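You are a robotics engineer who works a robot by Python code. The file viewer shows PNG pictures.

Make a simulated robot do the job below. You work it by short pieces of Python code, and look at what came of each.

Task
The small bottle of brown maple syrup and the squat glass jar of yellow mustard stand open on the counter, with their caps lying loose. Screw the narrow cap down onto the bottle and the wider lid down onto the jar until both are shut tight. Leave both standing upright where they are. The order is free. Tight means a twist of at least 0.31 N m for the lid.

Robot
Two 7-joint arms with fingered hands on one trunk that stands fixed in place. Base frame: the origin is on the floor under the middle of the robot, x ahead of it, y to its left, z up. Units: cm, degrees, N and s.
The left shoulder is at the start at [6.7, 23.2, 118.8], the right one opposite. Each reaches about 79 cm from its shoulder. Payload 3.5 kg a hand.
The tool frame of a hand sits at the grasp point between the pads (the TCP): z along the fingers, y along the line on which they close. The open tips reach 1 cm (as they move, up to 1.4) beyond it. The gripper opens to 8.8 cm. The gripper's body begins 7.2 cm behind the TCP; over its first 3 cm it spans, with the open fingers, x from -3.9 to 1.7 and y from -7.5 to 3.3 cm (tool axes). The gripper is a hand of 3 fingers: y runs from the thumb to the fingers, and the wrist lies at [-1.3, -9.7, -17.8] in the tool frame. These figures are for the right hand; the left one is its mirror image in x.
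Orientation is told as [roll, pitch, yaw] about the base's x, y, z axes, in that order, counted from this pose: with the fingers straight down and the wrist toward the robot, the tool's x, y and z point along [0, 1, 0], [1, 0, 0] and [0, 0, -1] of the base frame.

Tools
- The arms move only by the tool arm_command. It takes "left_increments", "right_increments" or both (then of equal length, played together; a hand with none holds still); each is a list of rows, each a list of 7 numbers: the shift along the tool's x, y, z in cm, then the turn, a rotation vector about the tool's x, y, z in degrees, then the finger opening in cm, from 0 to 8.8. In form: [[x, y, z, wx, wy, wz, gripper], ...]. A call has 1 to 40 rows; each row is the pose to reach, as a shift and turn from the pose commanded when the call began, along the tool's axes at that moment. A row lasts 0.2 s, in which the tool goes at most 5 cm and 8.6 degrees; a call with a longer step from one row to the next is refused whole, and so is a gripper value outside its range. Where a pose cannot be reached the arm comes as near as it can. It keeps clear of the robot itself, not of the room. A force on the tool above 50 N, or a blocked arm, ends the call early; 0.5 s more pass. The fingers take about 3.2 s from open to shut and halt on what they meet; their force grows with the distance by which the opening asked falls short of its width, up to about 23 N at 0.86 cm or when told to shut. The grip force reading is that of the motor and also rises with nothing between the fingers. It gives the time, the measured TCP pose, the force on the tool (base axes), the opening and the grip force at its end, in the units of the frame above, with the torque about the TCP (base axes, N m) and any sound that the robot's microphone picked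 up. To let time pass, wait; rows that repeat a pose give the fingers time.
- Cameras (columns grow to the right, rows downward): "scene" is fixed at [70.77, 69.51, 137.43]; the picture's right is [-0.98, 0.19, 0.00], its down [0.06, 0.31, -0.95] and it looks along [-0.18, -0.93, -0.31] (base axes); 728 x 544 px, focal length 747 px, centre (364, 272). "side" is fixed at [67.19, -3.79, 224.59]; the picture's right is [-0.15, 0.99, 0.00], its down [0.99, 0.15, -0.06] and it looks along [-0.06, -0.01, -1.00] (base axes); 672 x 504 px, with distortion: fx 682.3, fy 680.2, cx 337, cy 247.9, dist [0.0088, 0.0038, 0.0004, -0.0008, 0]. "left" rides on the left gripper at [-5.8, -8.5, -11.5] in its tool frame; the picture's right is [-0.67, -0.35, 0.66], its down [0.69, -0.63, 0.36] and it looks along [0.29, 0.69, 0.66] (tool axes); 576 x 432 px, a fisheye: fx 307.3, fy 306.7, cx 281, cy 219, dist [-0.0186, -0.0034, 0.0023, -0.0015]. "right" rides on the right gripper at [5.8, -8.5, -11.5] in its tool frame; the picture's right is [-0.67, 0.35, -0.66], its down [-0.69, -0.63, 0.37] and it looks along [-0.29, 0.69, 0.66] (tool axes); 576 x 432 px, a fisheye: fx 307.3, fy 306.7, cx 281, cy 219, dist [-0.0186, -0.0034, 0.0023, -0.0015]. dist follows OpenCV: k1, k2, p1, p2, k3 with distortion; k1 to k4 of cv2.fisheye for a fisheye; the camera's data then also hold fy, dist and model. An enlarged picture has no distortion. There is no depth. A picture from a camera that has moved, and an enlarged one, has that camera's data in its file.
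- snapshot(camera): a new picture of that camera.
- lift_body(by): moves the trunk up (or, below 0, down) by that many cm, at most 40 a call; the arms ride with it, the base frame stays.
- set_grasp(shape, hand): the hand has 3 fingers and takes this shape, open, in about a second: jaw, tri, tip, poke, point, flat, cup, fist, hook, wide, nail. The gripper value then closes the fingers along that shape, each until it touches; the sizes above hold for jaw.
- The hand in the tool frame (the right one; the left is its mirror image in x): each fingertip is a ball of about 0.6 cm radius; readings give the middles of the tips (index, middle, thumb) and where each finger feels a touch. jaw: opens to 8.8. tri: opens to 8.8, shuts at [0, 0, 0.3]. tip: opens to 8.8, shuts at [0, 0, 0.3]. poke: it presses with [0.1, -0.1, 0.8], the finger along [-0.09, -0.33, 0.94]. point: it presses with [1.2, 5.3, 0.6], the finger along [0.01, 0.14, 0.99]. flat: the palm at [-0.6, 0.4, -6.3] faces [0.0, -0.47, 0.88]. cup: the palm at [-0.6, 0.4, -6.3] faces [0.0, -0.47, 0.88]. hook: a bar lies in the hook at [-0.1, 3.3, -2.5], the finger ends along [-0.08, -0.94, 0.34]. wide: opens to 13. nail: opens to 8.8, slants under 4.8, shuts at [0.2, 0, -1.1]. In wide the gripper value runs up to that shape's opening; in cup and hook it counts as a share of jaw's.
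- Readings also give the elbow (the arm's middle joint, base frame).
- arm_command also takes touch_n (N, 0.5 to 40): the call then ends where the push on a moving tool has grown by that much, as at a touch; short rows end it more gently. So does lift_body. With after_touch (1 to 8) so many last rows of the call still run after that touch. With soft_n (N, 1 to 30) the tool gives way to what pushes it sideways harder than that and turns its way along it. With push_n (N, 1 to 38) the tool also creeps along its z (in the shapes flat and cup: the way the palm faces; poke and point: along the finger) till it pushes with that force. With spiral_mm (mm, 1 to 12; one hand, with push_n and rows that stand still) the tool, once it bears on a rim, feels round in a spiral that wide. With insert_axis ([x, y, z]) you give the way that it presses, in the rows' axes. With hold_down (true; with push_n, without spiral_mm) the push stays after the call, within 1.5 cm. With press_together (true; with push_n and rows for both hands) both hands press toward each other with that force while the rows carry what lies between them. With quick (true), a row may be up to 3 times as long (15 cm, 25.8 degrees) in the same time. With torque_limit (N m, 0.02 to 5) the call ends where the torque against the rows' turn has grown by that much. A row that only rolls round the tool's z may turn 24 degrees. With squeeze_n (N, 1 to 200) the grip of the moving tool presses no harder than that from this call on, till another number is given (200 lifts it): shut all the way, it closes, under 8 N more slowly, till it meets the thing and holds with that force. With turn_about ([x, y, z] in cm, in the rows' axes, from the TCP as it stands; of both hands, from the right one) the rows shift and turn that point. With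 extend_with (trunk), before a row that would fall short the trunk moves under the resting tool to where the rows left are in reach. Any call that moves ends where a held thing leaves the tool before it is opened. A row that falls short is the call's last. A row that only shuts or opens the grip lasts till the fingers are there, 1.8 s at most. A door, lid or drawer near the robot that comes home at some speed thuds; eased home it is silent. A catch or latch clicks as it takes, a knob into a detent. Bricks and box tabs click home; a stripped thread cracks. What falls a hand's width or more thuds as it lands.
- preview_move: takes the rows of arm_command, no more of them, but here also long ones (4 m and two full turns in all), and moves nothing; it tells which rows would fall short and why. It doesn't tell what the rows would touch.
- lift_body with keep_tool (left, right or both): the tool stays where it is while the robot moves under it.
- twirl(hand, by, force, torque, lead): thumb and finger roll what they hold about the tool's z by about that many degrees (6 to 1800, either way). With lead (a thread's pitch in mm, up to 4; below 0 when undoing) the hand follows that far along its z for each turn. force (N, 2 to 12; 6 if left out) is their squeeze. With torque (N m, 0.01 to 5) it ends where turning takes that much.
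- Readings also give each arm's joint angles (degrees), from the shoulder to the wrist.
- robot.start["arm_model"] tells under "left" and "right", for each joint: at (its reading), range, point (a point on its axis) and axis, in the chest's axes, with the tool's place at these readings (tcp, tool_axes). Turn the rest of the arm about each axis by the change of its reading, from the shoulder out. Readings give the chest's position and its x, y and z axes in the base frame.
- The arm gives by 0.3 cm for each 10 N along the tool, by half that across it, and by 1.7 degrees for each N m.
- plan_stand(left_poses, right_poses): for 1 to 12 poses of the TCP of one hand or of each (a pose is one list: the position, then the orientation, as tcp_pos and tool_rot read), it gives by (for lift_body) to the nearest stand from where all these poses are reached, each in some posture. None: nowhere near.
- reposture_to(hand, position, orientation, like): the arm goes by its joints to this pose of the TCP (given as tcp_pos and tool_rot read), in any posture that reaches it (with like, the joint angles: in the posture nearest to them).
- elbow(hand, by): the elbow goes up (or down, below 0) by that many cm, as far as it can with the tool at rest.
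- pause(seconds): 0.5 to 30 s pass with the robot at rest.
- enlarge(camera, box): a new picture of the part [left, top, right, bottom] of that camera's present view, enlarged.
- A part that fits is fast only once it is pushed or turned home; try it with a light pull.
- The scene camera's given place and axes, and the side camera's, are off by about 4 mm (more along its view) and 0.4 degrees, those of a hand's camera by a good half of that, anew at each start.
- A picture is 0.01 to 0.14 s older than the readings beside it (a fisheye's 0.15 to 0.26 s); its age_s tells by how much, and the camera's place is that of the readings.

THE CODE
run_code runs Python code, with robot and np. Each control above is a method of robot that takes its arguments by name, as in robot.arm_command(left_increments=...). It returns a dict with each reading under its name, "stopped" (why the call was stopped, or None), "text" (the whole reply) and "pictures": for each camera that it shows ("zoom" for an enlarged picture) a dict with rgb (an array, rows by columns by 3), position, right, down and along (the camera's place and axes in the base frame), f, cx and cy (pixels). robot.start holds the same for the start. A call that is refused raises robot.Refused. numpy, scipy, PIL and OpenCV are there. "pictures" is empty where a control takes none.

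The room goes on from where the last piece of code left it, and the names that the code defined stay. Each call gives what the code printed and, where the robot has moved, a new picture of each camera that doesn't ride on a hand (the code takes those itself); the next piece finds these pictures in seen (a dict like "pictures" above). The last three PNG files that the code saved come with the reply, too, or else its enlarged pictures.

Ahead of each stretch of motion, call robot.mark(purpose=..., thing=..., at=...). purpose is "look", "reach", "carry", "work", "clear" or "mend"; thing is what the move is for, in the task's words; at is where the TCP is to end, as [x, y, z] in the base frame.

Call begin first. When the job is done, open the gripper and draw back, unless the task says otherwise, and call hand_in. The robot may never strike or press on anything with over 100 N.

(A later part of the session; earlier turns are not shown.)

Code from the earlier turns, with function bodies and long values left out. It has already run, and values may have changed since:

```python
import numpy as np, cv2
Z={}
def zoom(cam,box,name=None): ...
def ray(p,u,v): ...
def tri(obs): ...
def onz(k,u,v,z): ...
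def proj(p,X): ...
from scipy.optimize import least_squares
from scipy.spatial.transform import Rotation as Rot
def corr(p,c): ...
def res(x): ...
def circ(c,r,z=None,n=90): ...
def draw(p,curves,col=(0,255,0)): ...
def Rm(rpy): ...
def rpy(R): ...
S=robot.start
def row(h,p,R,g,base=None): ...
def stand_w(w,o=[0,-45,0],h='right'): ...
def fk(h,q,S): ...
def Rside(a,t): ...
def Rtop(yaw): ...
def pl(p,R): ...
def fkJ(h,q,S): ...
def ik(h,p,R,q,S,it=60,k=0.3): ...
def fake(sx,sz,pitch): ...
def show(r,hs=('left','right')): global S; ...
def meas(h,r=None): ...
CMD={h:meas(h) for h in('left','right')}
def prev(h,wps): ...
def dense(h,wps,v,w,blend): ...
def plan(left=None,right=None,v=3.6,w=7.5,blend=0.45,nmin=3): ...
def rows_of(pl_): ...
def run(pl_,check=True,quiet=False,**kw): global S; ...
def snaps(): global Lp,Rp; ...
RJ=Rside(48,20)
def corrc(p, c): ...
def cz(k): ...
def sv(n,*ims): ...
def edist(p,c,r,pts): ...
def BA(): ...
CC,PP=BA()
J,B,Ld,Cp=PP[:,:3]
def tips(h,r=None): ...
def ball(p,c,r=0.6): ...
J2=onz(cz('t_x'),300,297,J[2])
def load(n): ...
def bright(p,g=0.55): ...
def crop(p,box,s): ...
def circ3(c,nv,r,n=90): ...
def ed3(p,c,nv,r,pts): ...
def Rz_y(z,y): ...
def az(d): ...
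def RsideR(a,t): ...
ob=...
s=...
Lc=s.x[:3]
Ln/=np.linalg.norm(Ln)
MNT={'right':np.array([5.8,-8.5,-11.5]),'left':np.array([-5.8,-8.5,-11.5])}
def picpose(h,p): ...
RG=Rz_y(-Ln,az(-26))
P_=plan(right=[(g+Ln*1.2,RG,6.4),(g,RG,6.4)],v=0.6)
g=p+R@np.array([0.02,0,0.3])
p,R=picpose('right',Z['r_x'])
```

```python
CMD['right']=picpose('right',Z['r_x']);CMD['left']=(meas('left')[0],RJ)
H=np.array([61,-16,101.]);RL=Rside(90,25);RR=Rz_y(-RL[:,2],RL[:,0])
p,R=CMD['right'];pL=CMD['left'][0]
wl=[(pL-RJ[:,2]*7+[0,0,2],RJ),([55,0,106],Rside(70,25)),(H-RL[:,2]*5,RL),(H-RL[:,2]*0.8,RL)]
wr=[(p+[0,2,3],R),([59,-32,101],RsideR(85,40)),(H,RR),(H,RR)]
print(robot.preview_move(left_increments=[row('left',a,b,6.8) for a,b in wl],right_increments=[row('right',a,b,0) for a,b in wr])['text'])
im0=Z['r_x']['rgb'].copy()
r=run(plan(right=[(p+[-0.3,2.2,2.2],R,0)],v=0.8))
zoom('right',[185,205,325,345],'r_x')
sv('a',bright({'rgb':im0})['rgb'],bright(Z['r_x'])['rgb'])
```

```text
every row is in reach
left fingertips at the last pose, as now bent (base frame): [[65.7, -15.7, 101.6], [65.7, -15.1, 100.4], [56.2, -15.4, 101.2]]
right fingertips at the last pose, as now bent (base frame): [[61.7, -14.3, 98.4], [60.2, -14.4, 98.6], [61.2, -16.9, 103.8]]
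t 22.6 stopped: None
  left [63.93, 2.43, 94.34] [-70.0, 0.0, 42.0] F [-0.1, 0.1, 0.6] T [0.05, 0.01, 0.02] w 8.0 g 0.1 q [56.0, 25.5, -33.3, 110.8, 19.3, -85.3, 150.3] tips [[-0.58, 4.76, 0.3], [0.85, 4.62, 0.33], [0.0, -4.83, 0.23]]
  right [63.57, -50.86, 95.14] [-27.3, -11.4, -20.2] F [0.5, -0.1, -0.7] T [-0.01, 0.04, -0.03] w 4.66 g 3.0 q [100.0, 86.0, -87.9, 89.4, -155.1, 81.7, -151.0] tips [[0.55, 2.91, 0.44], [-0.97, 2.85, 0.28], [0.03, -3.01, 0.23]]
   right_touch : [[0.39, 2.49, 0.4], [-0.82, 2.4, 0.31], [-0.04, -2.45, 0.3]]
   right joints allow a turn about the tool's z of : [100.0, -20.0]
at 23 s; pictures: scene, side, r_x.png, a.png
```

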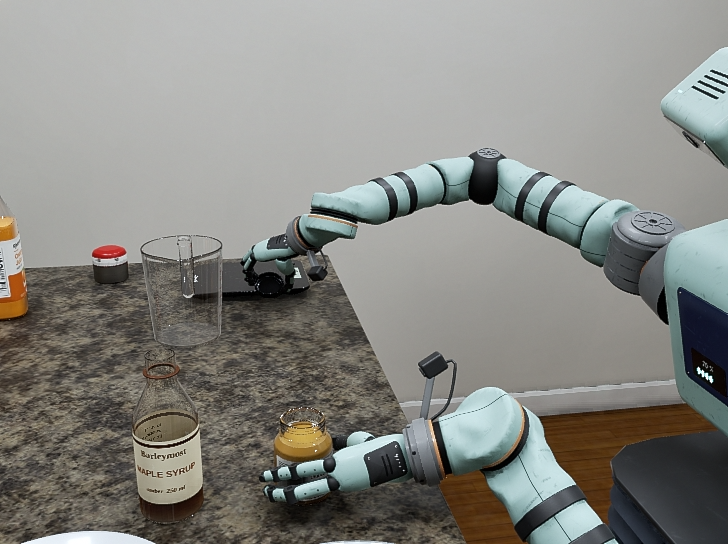

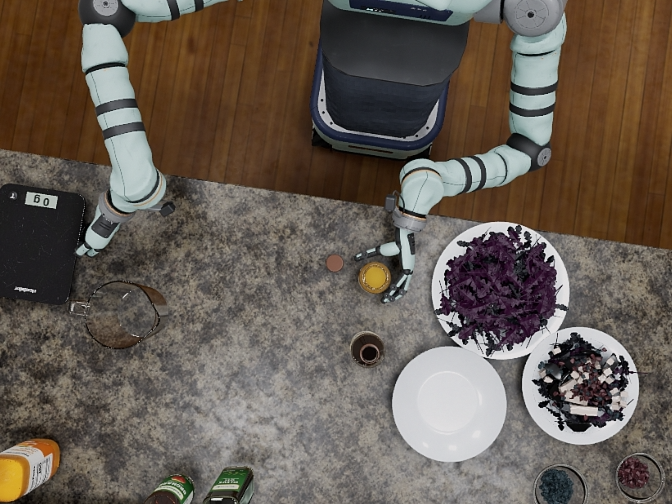

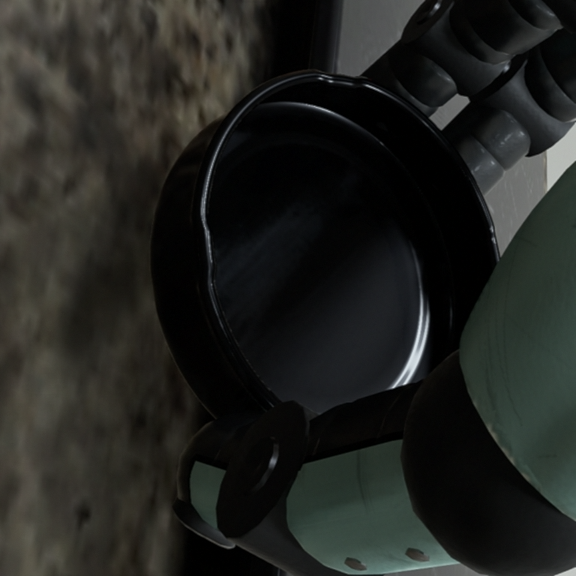

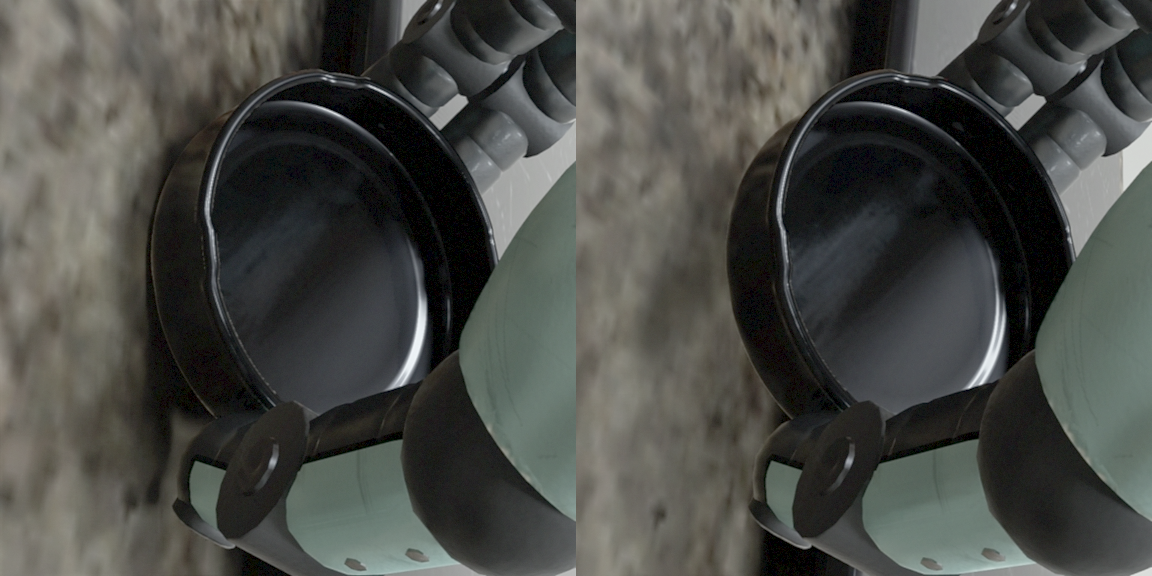

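```python
def spheres(h,w):
    a=w/2+0.6
    s=np.array([(0,-a,.3,.75),(0,-a-.2,-2,.9),(0,-3.8,-4.5,1.2),(0,-3,-7,1.5),(.5,a,.3,.75),(.9,a+.4,-1.5,.9),(1.1,a+.2,-3,.9),(.9,a/2+1.3,-5,.9),(.6,2.4,-7,1),
      (-.9,a,.3,.75),(-1.2,a+.6,-1.5,.9),(-1.5,a+.5,-3.5,.9),(-1.5,a/2+1.5,-5.2,.9),(-1.5,2.5,-7,1),(-1,.5,-8.8,2.4),(-1.2,-3,-11,2.6),(-1.3,-5.5,-13.6,3.8),(-1.3,-9.7,-17.8,5.8),(5.8,-9.3,-12.3,2.2)],float)
    if h=='left': s[:,0]*=-1
    return s
OB={'jar':(63.9,2.8,3.0,99.8),'bot':(77.2,3.4,3.1,102),'neck':(77.2,3.4,1.9,108),'jug':(77,-41,6.6,104.5),'jugh':(77.5,-49,2,104.5),'cap':(62.1,-5,1.7,92.45),'salad':(62.3,27.4,13.2,94),'leaves':(62.3,27.4,11,96),'plate':(85.4,20.9,11,93.6)}
def clear(pl_,wmin=4.9,skip=()):
    for h,ps in pl_.items():
        best={}
        for i,(p,R,g) in enumerate(ps):
            s=spheres(h,max(g,wmin));X=s[:,:3]@R.T+p
            ds={k:np.hypot(np.maximum(np.hypot(X[:,0]-o[0],X[:,1]-o[1])-o[2],0),np.maximum(X[:,2]-o[3],0))-s[:,3] for k,o in OB.items() if k not in skip}
            ds['counter']=np.hypot(np.maximum(49.5-X[:,0],0),np.maximum(X[:,2]-90.95,0))-s[:,3]
            for k,d in ds.items():
                if k not in best or d.min()<best[k][0]: best[k]=(round(float(d.min()),1),i,int(d.argmin()))
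        print(h,len(ps),{k:v for k,v in best.items() if v[0]<6})
CMD['right']=picpose('right',Z['r_x'])
wl=[([62.3,4.3,100],RJ,8.2),([60,0.5,105],Rside(65,23),8),(H-RL[:,2]*9,Rside(87,25),7),(H-RL[:,2]*4.5,RL,6.8)]
wr=[([60.5,-40,99.5],Rz_y([0,-0.1,-1],az(-18)),0),([60.5,-26,101],RsideR(90,35),0),(H,RR,0)]
P_=plan(left=wl,right=wr,v=3.2,w=7.3);clear(P_)
print(robot.preview_move(**rows_of(P_))['text'])
q=S['right_joint angles']
for p,R,g in P_['right'][::3]:
    q,e,pts=ik('right',p,R,q,S,it=12,k=0.1);print(p.round(),q.round(),round(e,1),pts[3].round(),pts[5].round())
```

```text
left 35 {'jar': (0.1, 11, 9), 'bot': (5.8, 0, 4), 'cap': (2.5, 0, 0), 'salad': (3.5, 0, 14), 'leaves': (5.1, 4, 14), 'counter': (1.8, 0, 9)}
right 35 {'jug': (4.7, 5, 6), 'counter': (2.7, 0, 0)}
every row is in reach
left fingertips at the last pose, as now bent (base frame): [[65.7, -12.3, 103.2], [65.7, -11.7, 101.9], [56.2, -12.0, 102.8]]
right fingertips at the last pose, as now bent (base frame): [[61.7, -14.4, 98.5], [60.2, -14.6, 98.6], [61.2, -17.0, 103.9]]
[ 63. -51.  95.] [ 102.   85.  -92.   89. -154.   80. -149.] 0.0 [ 27. -48. 114.] [ 54. -40. 109.]
[ 63. -48.  96.] [ 106.   87.  -92.   92. -147.   80. -149.] 0.0 [ 26. -48. 115.] [ 53. -39. 112.]
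[ 61. -42.  99.] [ 110.   89.  -89.   96. -133.   81. -150.] 0.0 [ 25. -49. 116.] [ 51. -37. 116.]
[ 60. -36. 100.] [ 106.   92.  -83.   97. -112.   69. -148.] 0.0 [ 24. -50. 116.] [ 50. -38. 117.]
[ 60. -32. 100.] [  98.   94.  -77.   97.  -87.   52. -151.] 0.0 [ 23. -50. 114.] [ 50. -41. 115.]
[ 61. -27. 101.] [  86.   92.  -68.   96.  -56.   39. -165.] 0.0 [ 23. -51. 112.] [ 51. -41. 111.]
[ 61. -24. 101.] [  85.   86.  -67.   90.  -52.   49. -158.] 0.0 [ 26. -50. 111.] [ 53. -41. 110.]
[ 61. -22. 101.] [  87.   81.  -69.   83.  -49.   61. -148.] 0.0 [ 28. -48. 110.] [ 56. -40. 110.]
[ 61. -20. 101.] [  87.   76.  -70.   78.  -45.   70. -138.] 0.0 [ 30. -47. 109.] [ 58. -39. 108.]
[ 61. -18. 101.] [  86.   72.  -70.   74.  -39.   76. -127.] 0.0 [ 32. -46. 107.] [ 59. -38. 105.]
[ 61. -17. 101.] [  84.   69.  -70.   73.  -33.   78. -119.] 0.0 [ 32. -45. 106.] [ 60. -37. 103.]
[ 61. -16. 101.] [  83.   68.  -70.   73.  -30.   78. -115.] 0.0 [ 33. -45. 106.] [ 60. -36. 102.]
at 23 s; pictures: scene, side
```

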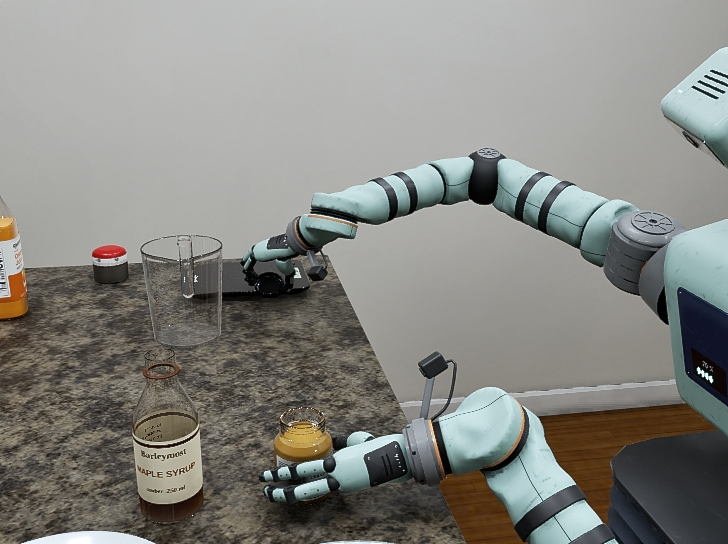

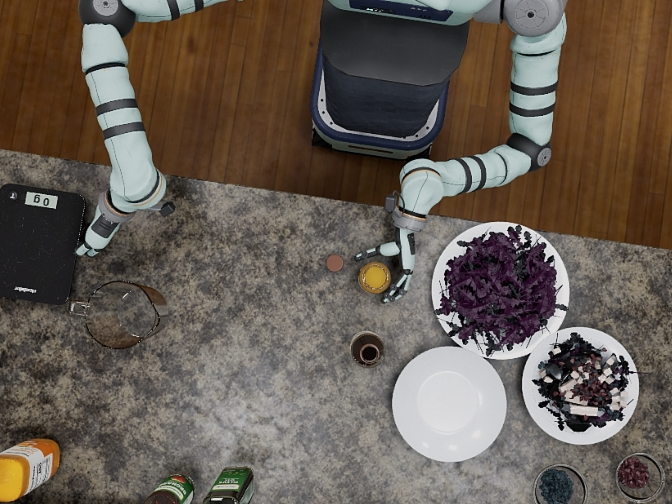

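```python
wl=[([63.0,3.6,102.5],RJ,8.3),([61,0,106],Rside(62,23),8),(H-RL[:,2]*9,Rside(87,25),7),(H-RL[:,2]*4.5,RL,6.8)]
P_=plan(left=wl,right=wr,v=3.2,w=7.3);clear(P_)
r=run(P_);print(H,H-RL[:,2]*4.5)
zoom('right',[185,205,325,345],'r_x');zoom('left',[285,215,425,355],'l_x')
u,v=proj(corrc(seen['side'],CC[1]),H)[0];zoom('side',[u-50,v-42,u+62,v+42],'t_x')
sv('a',bright(Z['r_x'])['rgb'],bright(Z['l_x'])['rgb'])
```

```text
left 35 {'jar': (0.7, 0, 9), 'bot': (5.8, 0, 4), 'cap': (2.5, 0, 0), 'salad': (3.6, 0, 14), 'leaves': (5.2, 0, 14), 'counter': (1.8, 0, 9)}
right 35 {'jug': (4.7, 5, 6), 'counter': (2.7, 0, 0)}
t 30.7 stopped: None
  left [61.06, -11.85, 102.97] [-64.8, 0.0, 0.1] F [0.1, 1.1, -0.4] T [0.01, -0.03, -0.01] w 6.76 g 0.0 q [75.3, 20.1, -29.2, 93.9, 60.7, -68.6, 106.4] tips [[-0.5, 4.01, 0.46], [0.9, 4.16, 0.29], [-0.05, -4.07, 0.2]]
  right [61.2, -16.04, 101.05] [-179.5, 64.9, 90.3] F [0.7, -0.5, 0.2] T [0.01, -0.05, -0.04] w 4.62 g 2.2 q [81.6, 68.6, -66.6, 74.4, -32.1, 77.3, -112.2] tips [[0.55, 2.91, 0.44], [-0.97, 2.85, 0.28], [0.03, -3.01, 0.23]]
   right_touch : [[0.36, 2.45, 0.47], [-0.77, 2.43, 0.26], [-0.1, -2.49, 0.34]]
   left joints allow a turn about the tool's z of : [40.0, -70.0]
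   right joints allow a turn about the tool's z of : [50.0, -90.0]
[ 61. -16. 101.] [ 61.         -11.92161496 102.90178218]
at 31 s; pictures: scene, side, l_x.png, t_x.png, a.png
```

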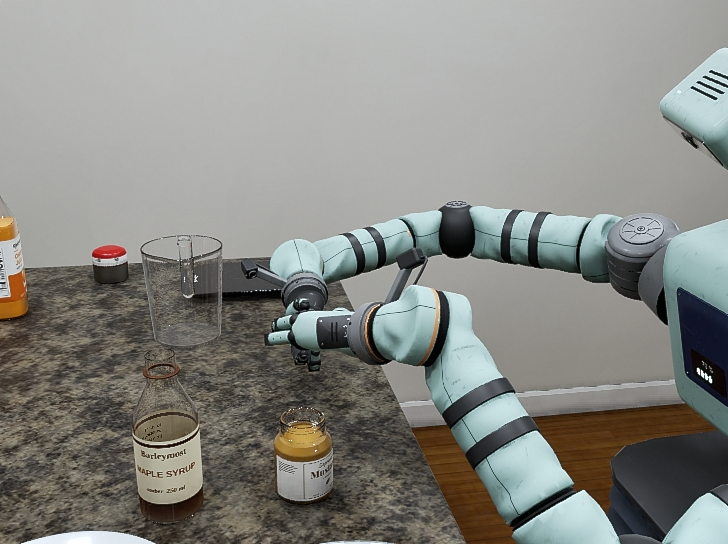

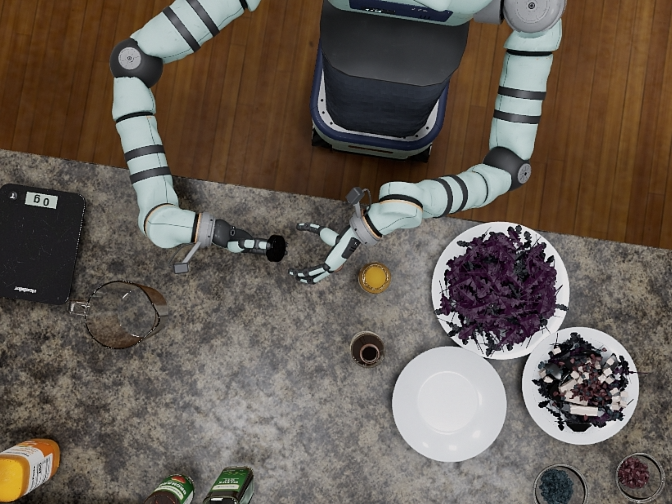

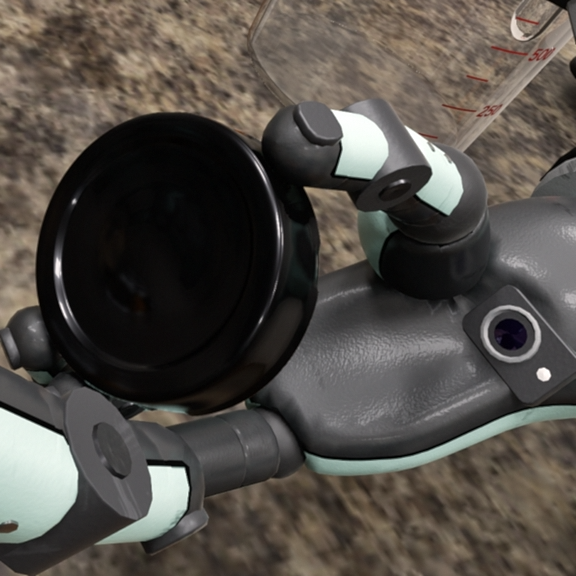

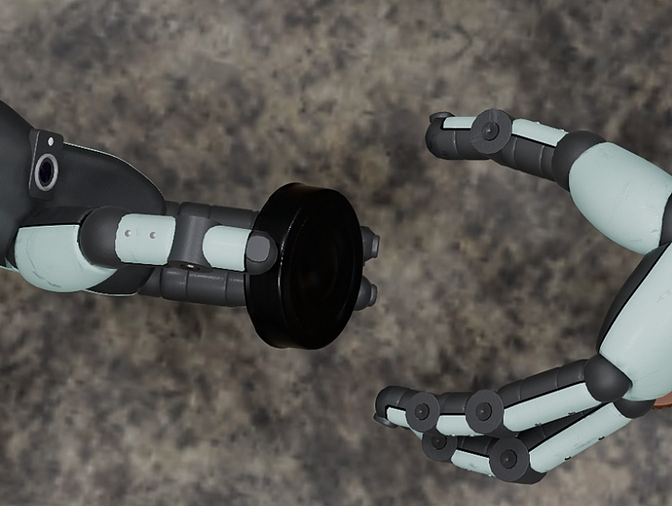

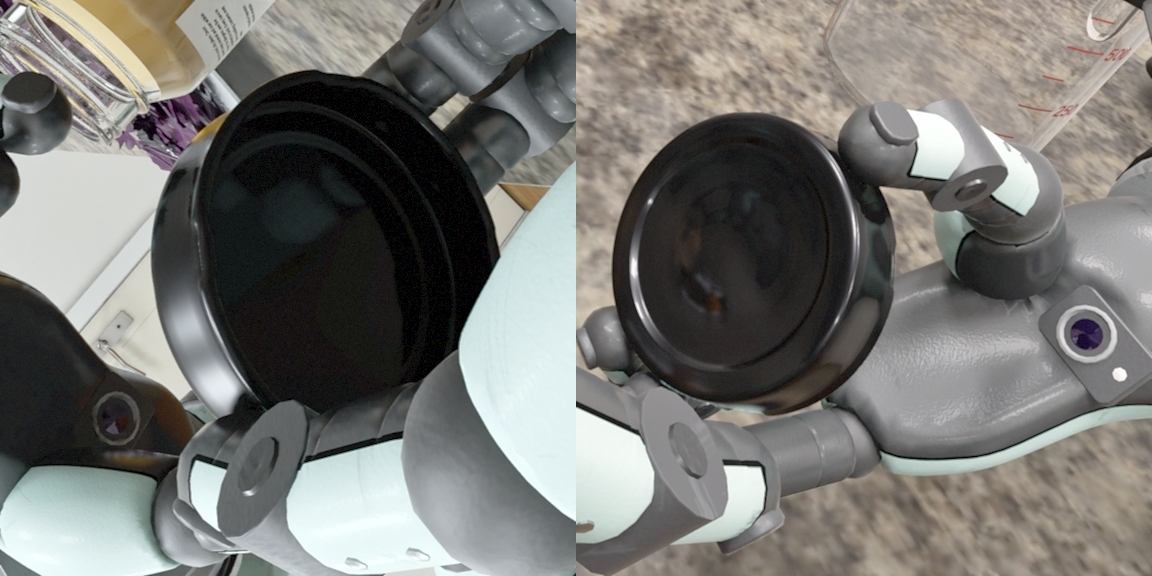

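```python
LIDP=[(0,2.47),(0.08,2.51),(0.4,2.45),(1.08,2.43),(1.22,2.37),(1.3,2.22)]
def hull(p,c,nv,prof):
    nv=np.array(nv)/np.linalg.norm(nv)
    q=np.vstack([proj(p,circ3(c+nv*h,nv,r,73)) for h,r in prof])
    from scipy.spatial import ConvexHull
    return ConvexHull(q)
def sil(p,c,nv,prof,pts):
    E=hull(p,c,nv,prof).equations
    return (np.array(pts,float)@E[:,:2].T+E[:,2]).max(1)*np.dot(c-p['position'],p['along'])/p['f']
def drawh(p,c,nv,prof,extra=[]):
    im=draw(p,extra);Hh=hull(p,c,nv,prof)
    for u,v in Hh.points[Hh.vertices]: cv2.circle(im,(int(round(u)),int(round(v))),1,(255,0,0),-1)
    return im
pL,RLm=picpose('left',Z['l_x']);pR,RRm=picpose('right',Z['r_x'])
ob=[('l_x',[(37,275),(52,200),(100,137),(172,112),(235,130),(318,255),(308,330),(265,388),(200,414),(50,340)],0.04),
    ('t_x',[(298,182),(335,190),(362,245),(358,292),(338,335),(310,350),(275,346),(250,315),(262,207)],0.06),
    ('r_x',[(151,255),(165,180),(200,130),(255,88),(310,69),(400,98),(465,170),(495,250),(162,335),(190,390)],0.08)]
def fit(ob,c0,n0,prof):
    a=np.cross(n0,[1,0,0]);a/=np.linalg.norm(a);b=np.cross(n0,a)
    s=least_squares(lambda x:np.concatenate([sil(cz(k),x[:3],n0+a*x[3]+b*x[4],prof,pts)/w for k,pts,w in ob]+[x[3:]/0.2]),np.r_[c0,0,0],diff_step=None,x_scale=[1,1,1,.3,.3])
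    n=n0+a*s.x[3]+b*s.x[4];print('res',s.fun.round(1));return s.x[:3],n/np.linalg.norm(n)
c,n=fit(ob,pR-RRm[:,2]*0.25,RRm[:,2],LIDP)
print('left tool',RLm.T@(c-pL),RLm.T@n);print('right tool',RRm.T@(c-pR),RRm.T@n)
sv('a',*[drawh(bright(cz(k)),c,n,LIDP,[circ3(t,t-Z[k]['position'],0.62,30) for t in np.vstack([tips('left'),tips('right')])]) for k in('l_x','t_x','r_x')])
```

```text
res [-0.1 -0.   0.4 -0.1 -0.9 -1.8  0.4  0.6 -0.9  1.2 -0.5 -0.7 -1.3 -0.7  0.3  1.5  0.9  0.6  0.9 -0.9 -1.3 -1.9 -2.2 -1.9 -1.3 -0.5  0.   0.3  1.  -0.  -0. ]
left tool [0.00343073 0.43143904 4.78137607] [ 0.00040701  0.009774   -0.99995215]
right tool [ 0.16736376  0.1200867  -0.32120737] [ 0.00420654 -0.00135505  0.99999023]
at 31 s; pictures: a.png
```

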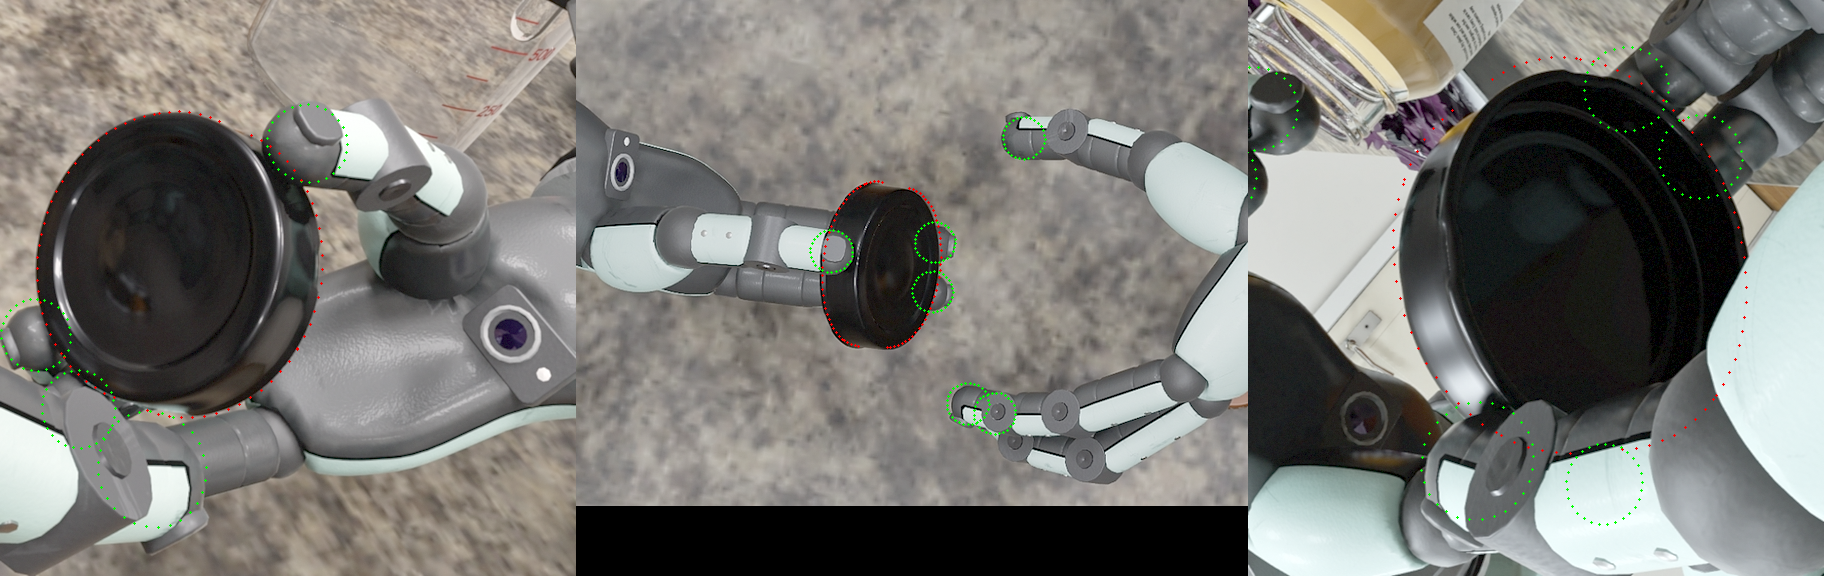

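```python
CMD['left']=(pL,RLm)
g=pL+RLm@np.array([-0.1,0.32,3.8])
robot.mark(purpose='mend',thing='wider lid',at=[float(v) for v in g])
r=run(plan(left=[(g,RLm,6.3)],v=0.9))
zoom('left',[235,205,375,345],'l_x');zoom('side',[u-50,v-42,u+62,v+42],'t_x')
pL,RLm=picpose('left',Z['l_x']);print('left tool',RLm.T@(c-pL),RLm.T@n)
sv('a',*[drawh(bright(cz(k)),c,n,LIDP,[circ3(t,t-Z[k]['position'],0.62,30) for t in np.vstack([tips('left'),tips('right')])]) for k in('l_x','t_x')])
```

```text
t 32.2 stopped: None
  left [61.26, -15.45, 101.45] [-64.8, 0.1, 0.1] F [0.0, 0.2, 0.0] T [0.0, 0.01, 0.0] w 6.34 g 0.0 q [76.5, 15.0, -31.3, 88.5, 55.5, -65.3, 105.9] tips [[-0.53, 3.84, 0.35], [0.96, 3.78, 0.32], [0.0, -3.93, 0.2]]
  right [61.19, -16.04, 101.06] [-179.5, 64.9, 90.3] F [-0.2, -0.1, -0.2] T [-0.02, -0.01, -0.02] w 4.62 g 3.2 q [81.7, 68.6, -66.6, 74.4, -32.1, 77.3, -112.1] tips [[0.55, 2.91, 0.44], [-0.97, 2.85, 0.28], [0.03, -3.01, 0.23]]
   right_touch : [[0.34, 2.49, 0.45], [-0.76, 2.34, 0.31], [-0.19, -2.52, 0.24]]
   left joints allow a turn about the tool's z of : [40.0, -100.0]
left tool [0.09440261 0.0861812  0.88902294] [ 0.00039216  0.00903154 -0.99995914]
at 32 s; pictures: scene, side, l_x.png, t_x.png, a.png
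```

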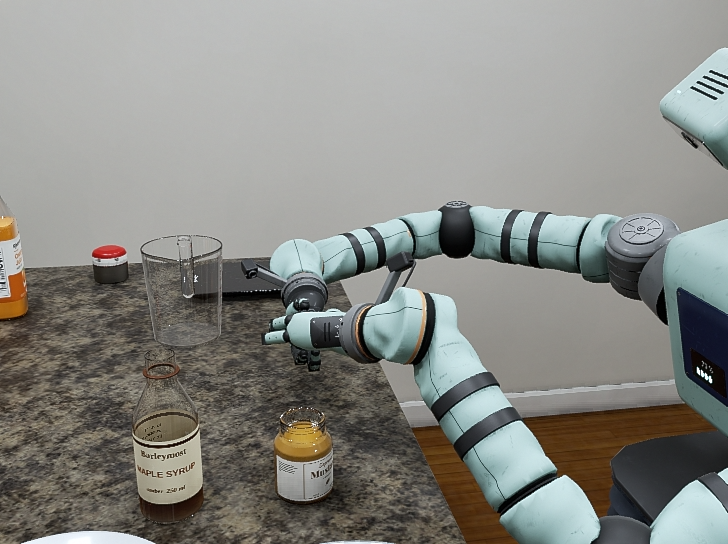

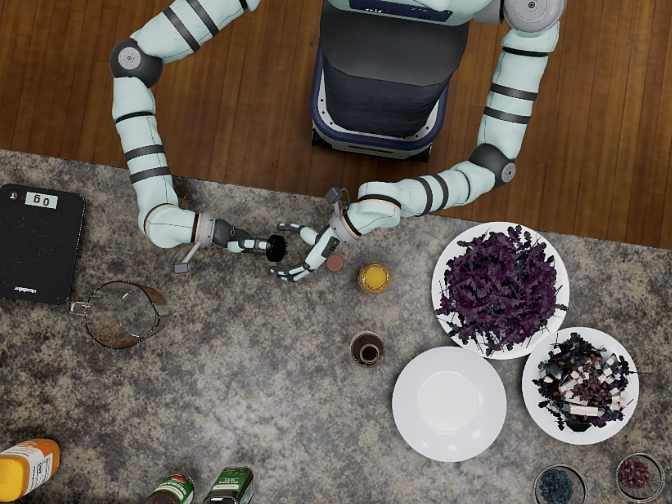

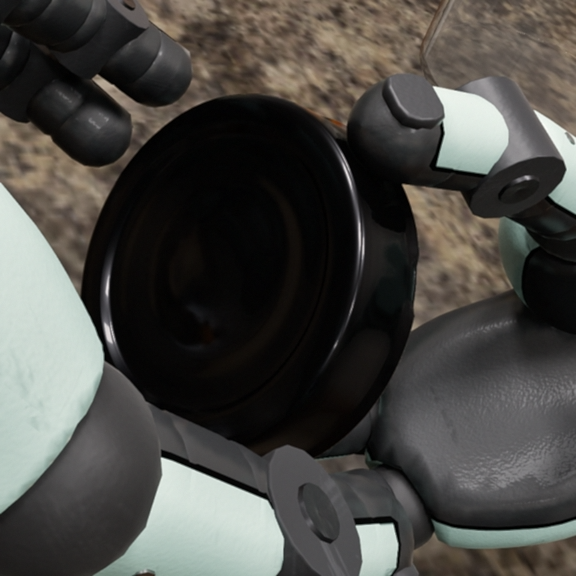

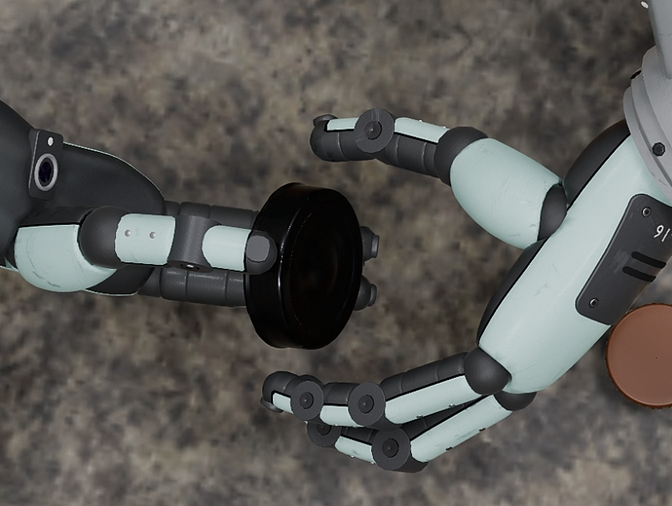

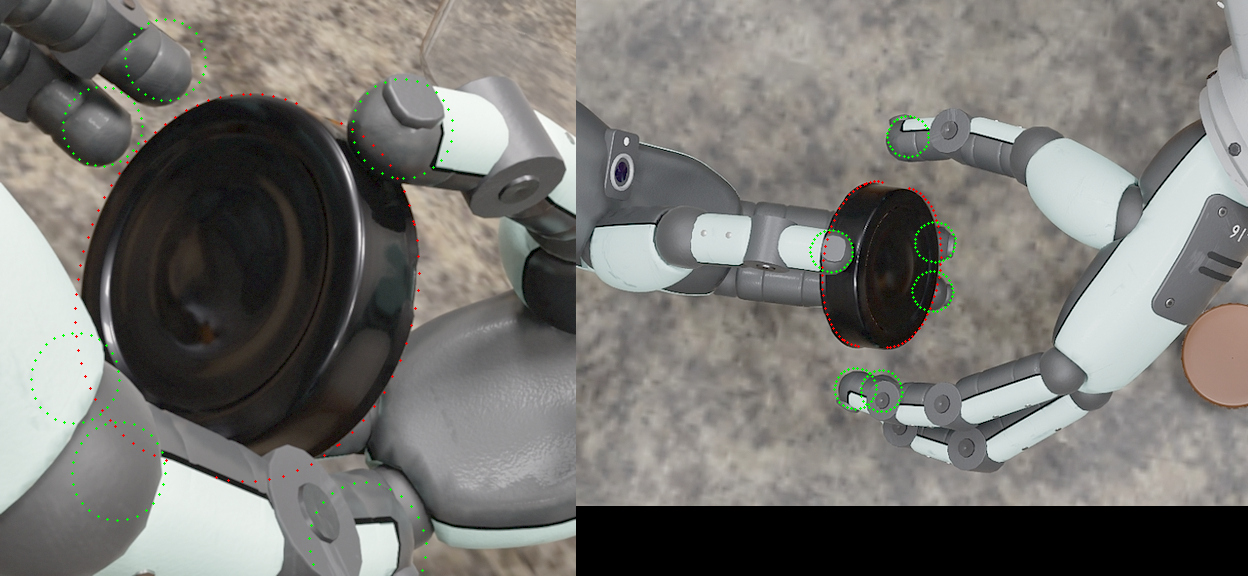

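```python
CMD['left']=(pL,RLm);g=pL+RLm@np.array([0,0.08,0])
r=run({'left':[(g,RLm,6.0),(g,RLm,0)]},squeeze_n=3)
zoom('left',[235,205,375,345],'l_x');zoom('side',[u-50,v-42,u+62,v+42],'t_x')
pL,RLm=picpose('left',Z['l_x']);print('left tool',RLm.T@(c-pL),RLm.T@n)
sv('a',*[drawh(bright(cz(k)),c,n,LIDP) for k in('l_x','t_x')])
```

```text
t 33.7 stopped: None
  left [61.36, -15.39, 101.43] [-64.8, 0.0, 0.1] F [-0.5, 0.0, -0.7] T [0.0, 0.0, 0.02] w 4.51 g 3.0 q [76.6, 15.0, -31.3, 88.3, 55.6, -65.2, 105.7] tips [[-0.46, 2.86, 0.24], [0.87, 2.8, 0.3], [-0.03, -3.06, 0.23]]
  right [61.21, -16.04, 101.05] [-179.5, 64.9, 90.3] F [0.5, -0.2, 0.6] T [0.01, 0.0, 0.01] w 4.62 g 2.9 q [81.7, 68.6, -66.6, 74.4, -32.1, 77.3, -112.1] tips [[0.55, 2.91, 0.44], [-0.97, 2.85, 0.28], [0.03, -3.01, 0.23]]
   left_touch : [[-0.52, 2.38, 0.28], [0.79, 2.31, 0.29], [-0.09, -2.59, 0.17]]
   right_touch : [[0.44, 2.49, 0.42], [-0.83, 2.39, 0.3], [0.0, -2.48, 0.36]]
   left joints allow a turn about the tool's z of : [40.0, -100.0]
left tool [ 0.16444962 -0.04248648  1.01018694] [ 0.00040701  0.009774   -0.99995215]
at 34 s; pictures: scene, side, l_x.png, t_x.png, a.png
```

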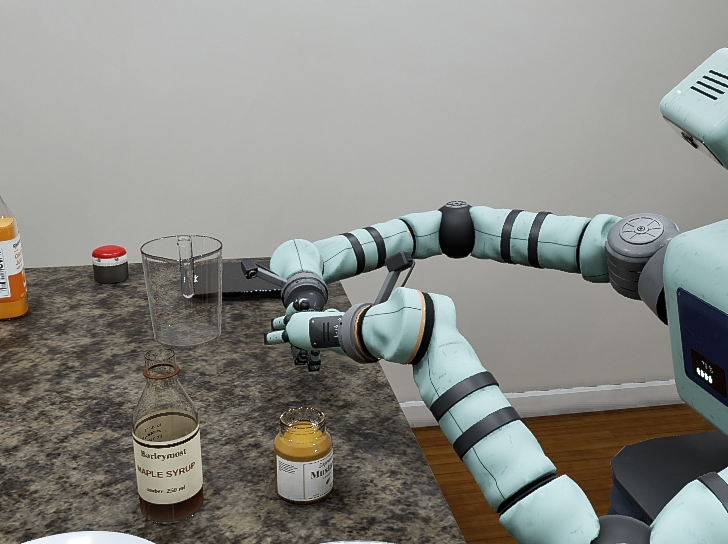

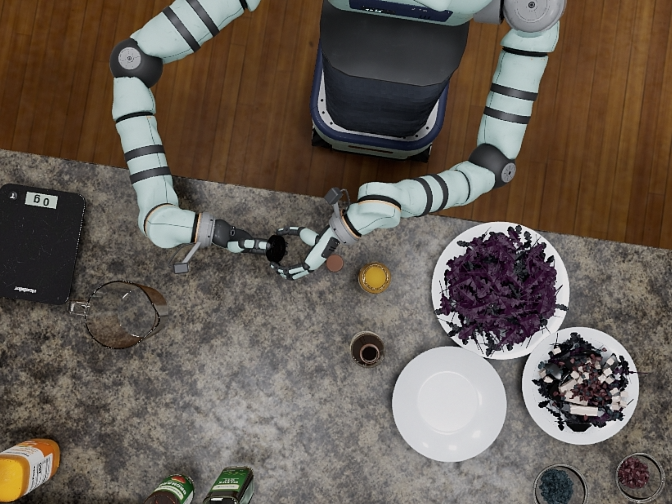

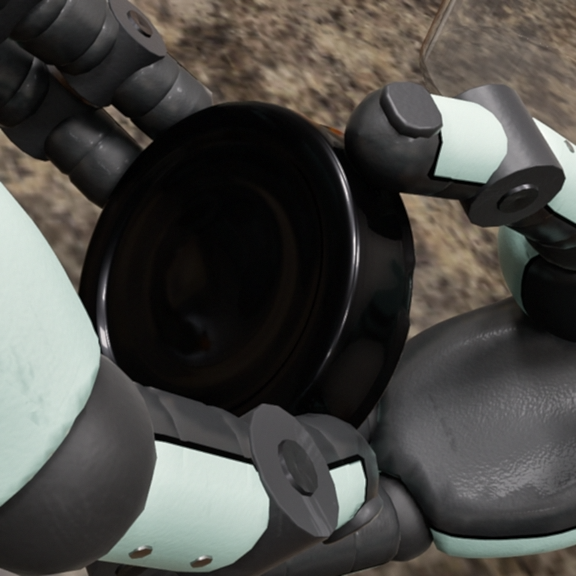

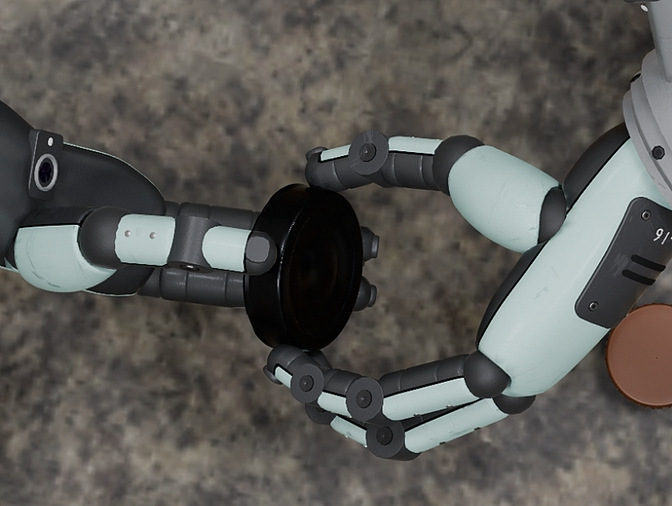

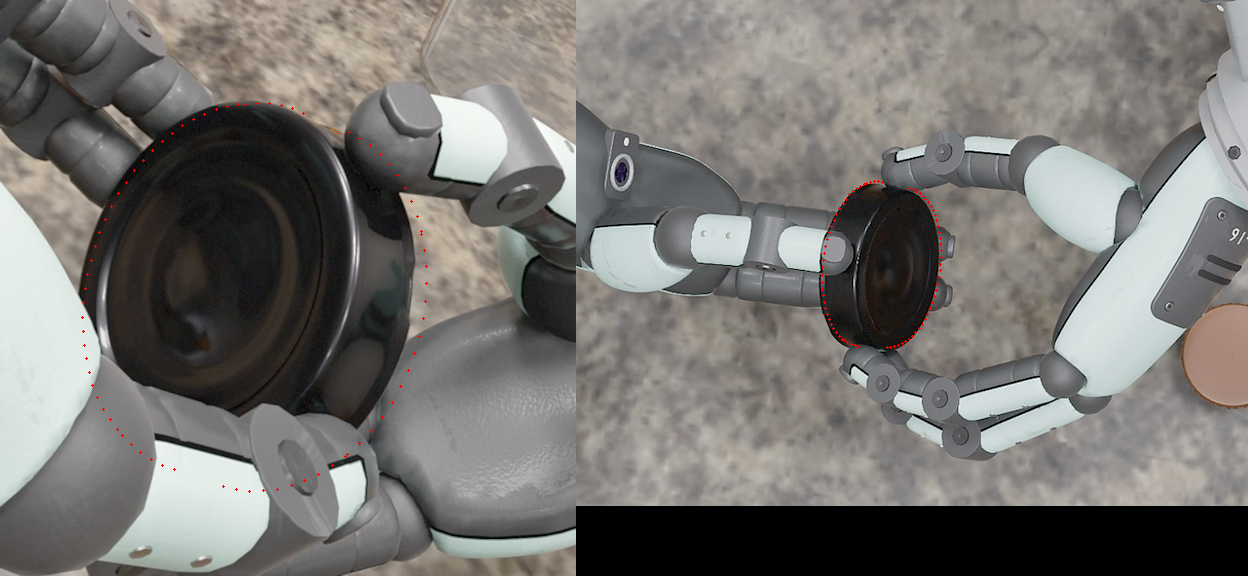

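```python
zoom('scene',[260,395,360,510],'s_jar4');zoom('side',[335,238,425,306],'t_jar4')
CMD['right']=(pR,RRm);CMD['left']=(pL,RLm);im0=Z['l_x']['rgb'].copy()
z=RRm[:,2]
r=run({'right':[(pR,RRm,6.3),(pR-z*0.4,RRm,6.8),(pR-z*1.5,RRm,7.3),(pR-z*2.6,RRm,7.8),(pR-z*3,RRm,8.2)]})
zoom('left',[235,205,375,345],'l_x')
sv('a',bright({'rgb':im0})['rgb'],bright(Z['l_x'])['rgb'])
sv('b',draw(cz('s_jar4'),[circ(J2,2.21)]),draw(cz('t_jar4'),[circ(J2,2.21)]))
```

```text
t 35.9 stopped: None
  left [61.37, -15.38, 101.43] [-64.8, 0.0, 0.1] F [0.2, -0.2, 0.2] T [0.01, -0.01, 0.02] w 4.51 g 3.4 q [76.6, 15.0, -31.2, 88.3, 55.6, -65.2, 105.7] tips [[-0.46, 2.86, 0.24], [0.96, 2.8, 0.41], [-0.03, -2.99, 0.37]]
  right [61.25, -18.85, 99.82] [-179.5, 64.9, 90.3] F [0.3, -0.2, 0.7] T [-0.01, 0.02, 0.02] w 8.0 g 0.1 q [79.6, 69.3, -66.3, 70.9, -33.5, 82.6, -116.6] tips [[0.47, 4.4, 0.44], [-0.86, 4.72, 0.31], [-0.04, -4.82, 0.14]]
   left_touch : [[-0.47, 2.44, 0.37], [0.78, 2.24, 0.33], [-0.02, -2.57, 0.17]]
   right joints allow a turn about the tool's z of : [40.0, -90.0]
at 36 s; pictures: scene, side, l_x.png, a.png, b.png
```

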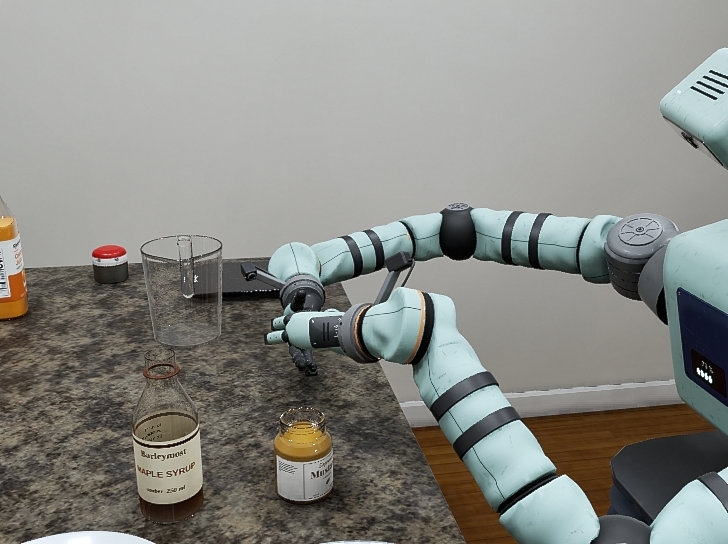

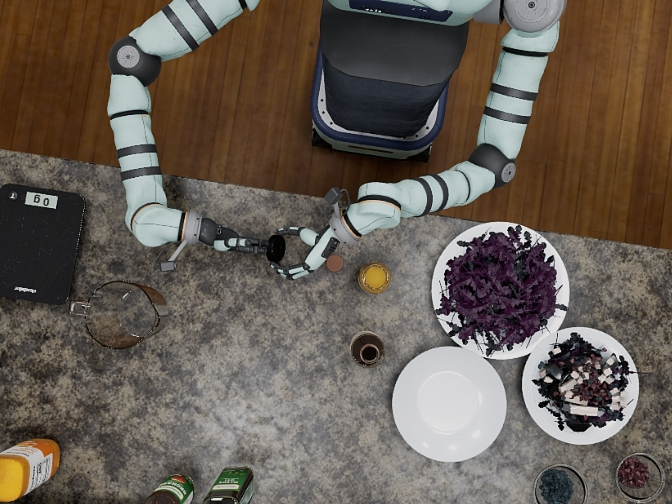

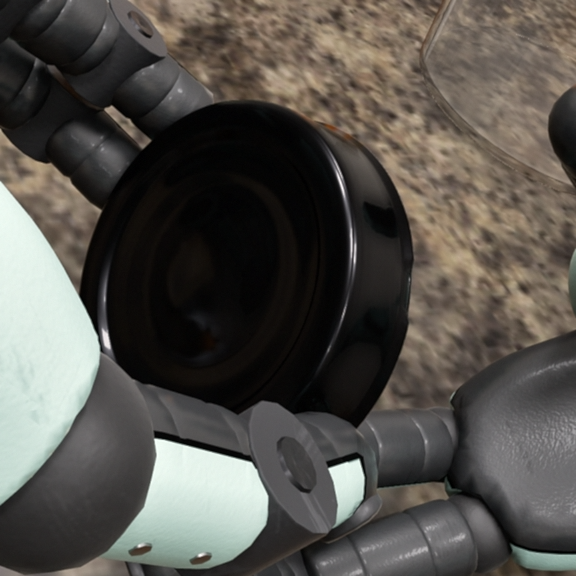

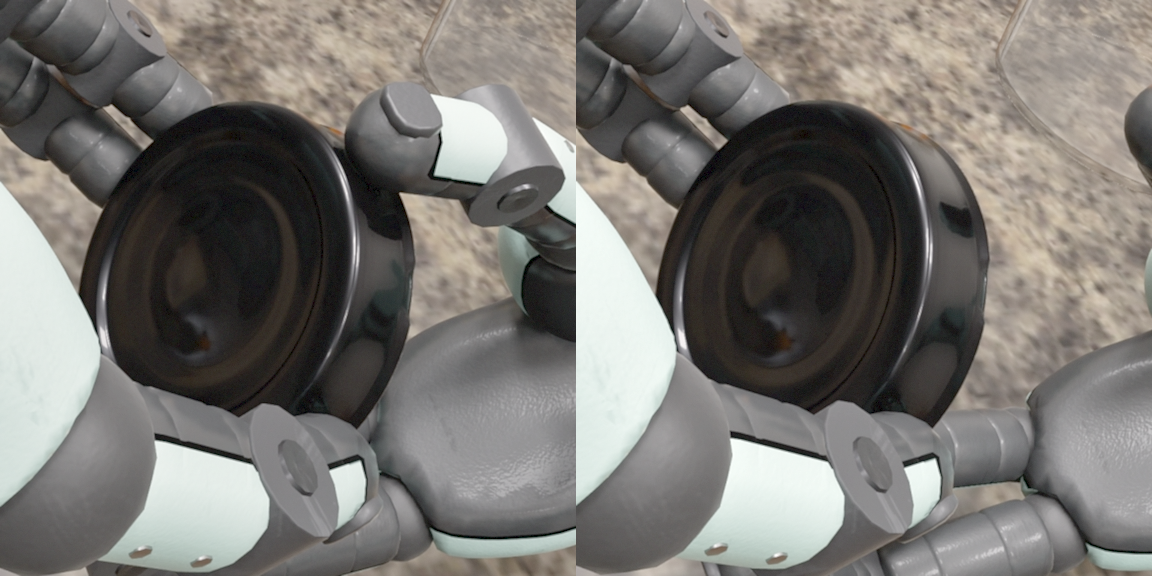

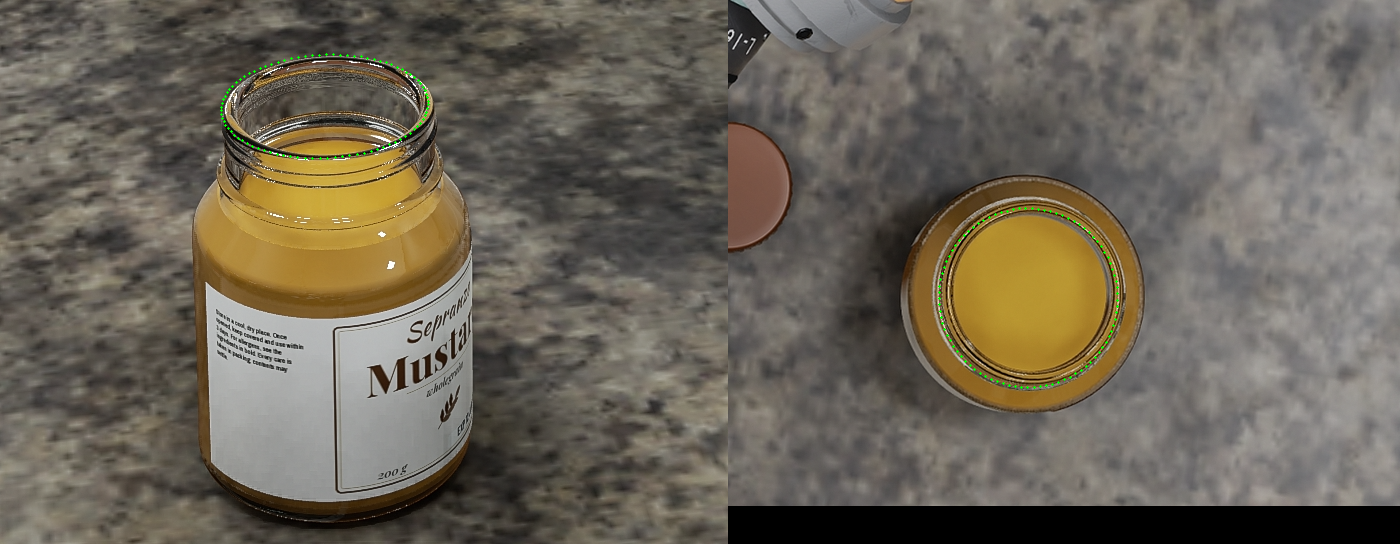

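```python
J2=np.array([63.85,2.88,J[2]])
ob=[('l_x',[(80,290),(95,225),(140,152),(190,113),(245,100),(300,112),(350,135),(395,190),(412,255),(405,340),(368,415)],0.03)]
pL,RLm=picpose('left',Z['l_x'])
c,n=fit(ob,c,n,LIDP);print('left tool',RLm.T@(c-pL),RLm.T@n)
RJR=RsideR(92,20);gj=np.array([J2[0],J2[1],94.5])+RJR[:,2]*0.1
CMD['left']=meas('left');CMD['right']=meas('right')
RT=Rtop(28)
wl=[([61.8,-10,105.5],Rm([-50,0,3]),0),([63.5,1,105.5],Rm([-8,0,24]),0),([J2[0],J2[1],102.3],RT,0)]
wr=[([62,-17,100.5],Rot.from_rotvec(RsideR(90,0)[:,2]*np.radians(45)).as_matrix()@RsideR(90,0),8.6),(gj-RJR[:,2]*12+[0,0,1],RJR,8.8),(gj-RJR[:,2]*5,RJR,8.8)]
print(np.degrees(Rot.from_matrix(CMD['right'][1].T@wr[0][1]).magnitude()))
P_=plan(left=wl,right=wr,v=3.2,w=7.3);clear(P_)
def handgap(P_):
    o=[]
    for (a,Ra,ga),(b,Rb,gb) in zip(P_['left'],P_['right']):
        sa=spheres('left',max(ga,4));sb=spheres('right',max(gb,4));D=np.linalg.norm((sa[:,:3]@Ra.T+a)[:,None]-(sb[:,:3]@Rb.T+b)[None],axis=2)-sa[:,3][:,None]-sb[:,3][None];o.append(D.min())
    print('hand gap',np.round(o,1))
handgap(P_)
print(robot.preview_move(**rows_of(P_))['text'])
q=S['right_joint angles']
for p,R,g in P_['right'][::3]:
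    q,e,pts=ik('right',p,R,q,S,it=12,k=0.1);print(p.round(),q.round(),round(e,1),pts[3].round(),pts[5].round())
```

```text
res [-0.1  0.2 -0.2 -0.1  0.   0.4 -0.2 -0.2 -0.2  0.3 -0.   0.2  0.1]
left tool [0.23531955 0.10988459 1.0161464 ] [ 0.04017648 -0.00191011 -0.99919077]
51.361369935476105
left 21 {'jar': (1.5, 20, 0)}
right 21 {'jar': (2.7, 20, 4), 'bot': (5.5, 20, 4), 'jug': (3.5, 0, 18), 'cap': (3.8, 20, 1), 'counter': (1.8, 2, 11)}
hand gap [4.1 4.5 5.  5.4 6.1 6.8 7.3 7.7 8.2 8.3 8.1 8.  8.  8.  8.1 8.2 7.6 6.7 6.1 5.8 5.7]
every row is in reach
left fingertips at the last pose, as now bent (base frame): [[66.6, 3.8, 101.9], [66.0, 5.0, 101.8], [61.3, 1.5, 101.9]]
right fingertips at the last pose, as now bent (base frame): [[68.3, -0.9, 96.4], [68.6, -1.5, 95.2], [59.1, -1.6, 96.0]]
[ 61. -19. 100.] [  80.   69.  -66.   70.  -34.   83. -117.] 0.0 [ 32. -45. 105.] [ 60. -39. 101.]
[ 61. -18. 100.] [  80.   71.  -65.   75.  -37.   74. -119.] 0.0 [ 31. -46. 105.] [ 59. -38. 103.]
[ 62. -18. 100.] [  81.   75.  -64.   85.  -42.   56. -120.] 0.0 [ 30. -47. 107.] [ 57. -37. 105.]
[ 62. -16. 100.] [  82.   78.  -64.   93.  -50.   39. -119.] 0.0 [ 29. -48. 108.] [ 54. -34. 106.]
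[ 63. -13. 100.] [  82.   73.  -64.   95.  -58.   28. -126.] 0.0 [ 31. -46. 107.] [ 55. -30. 106.]
[ 64.  -9. 100.] [  84.   67.  -65.   94.  -68.   19. -133.] 0.0 [ 33. -44. 106.] [ 55. -26. 105.]
[64. -3. 97.] [  96.   61.  -85.   94.  -78.    2. -112.] 0.0 [ 36. -41. 108.] [ 55. -20. 102.]
at 36 s; pictures: scene, side
```

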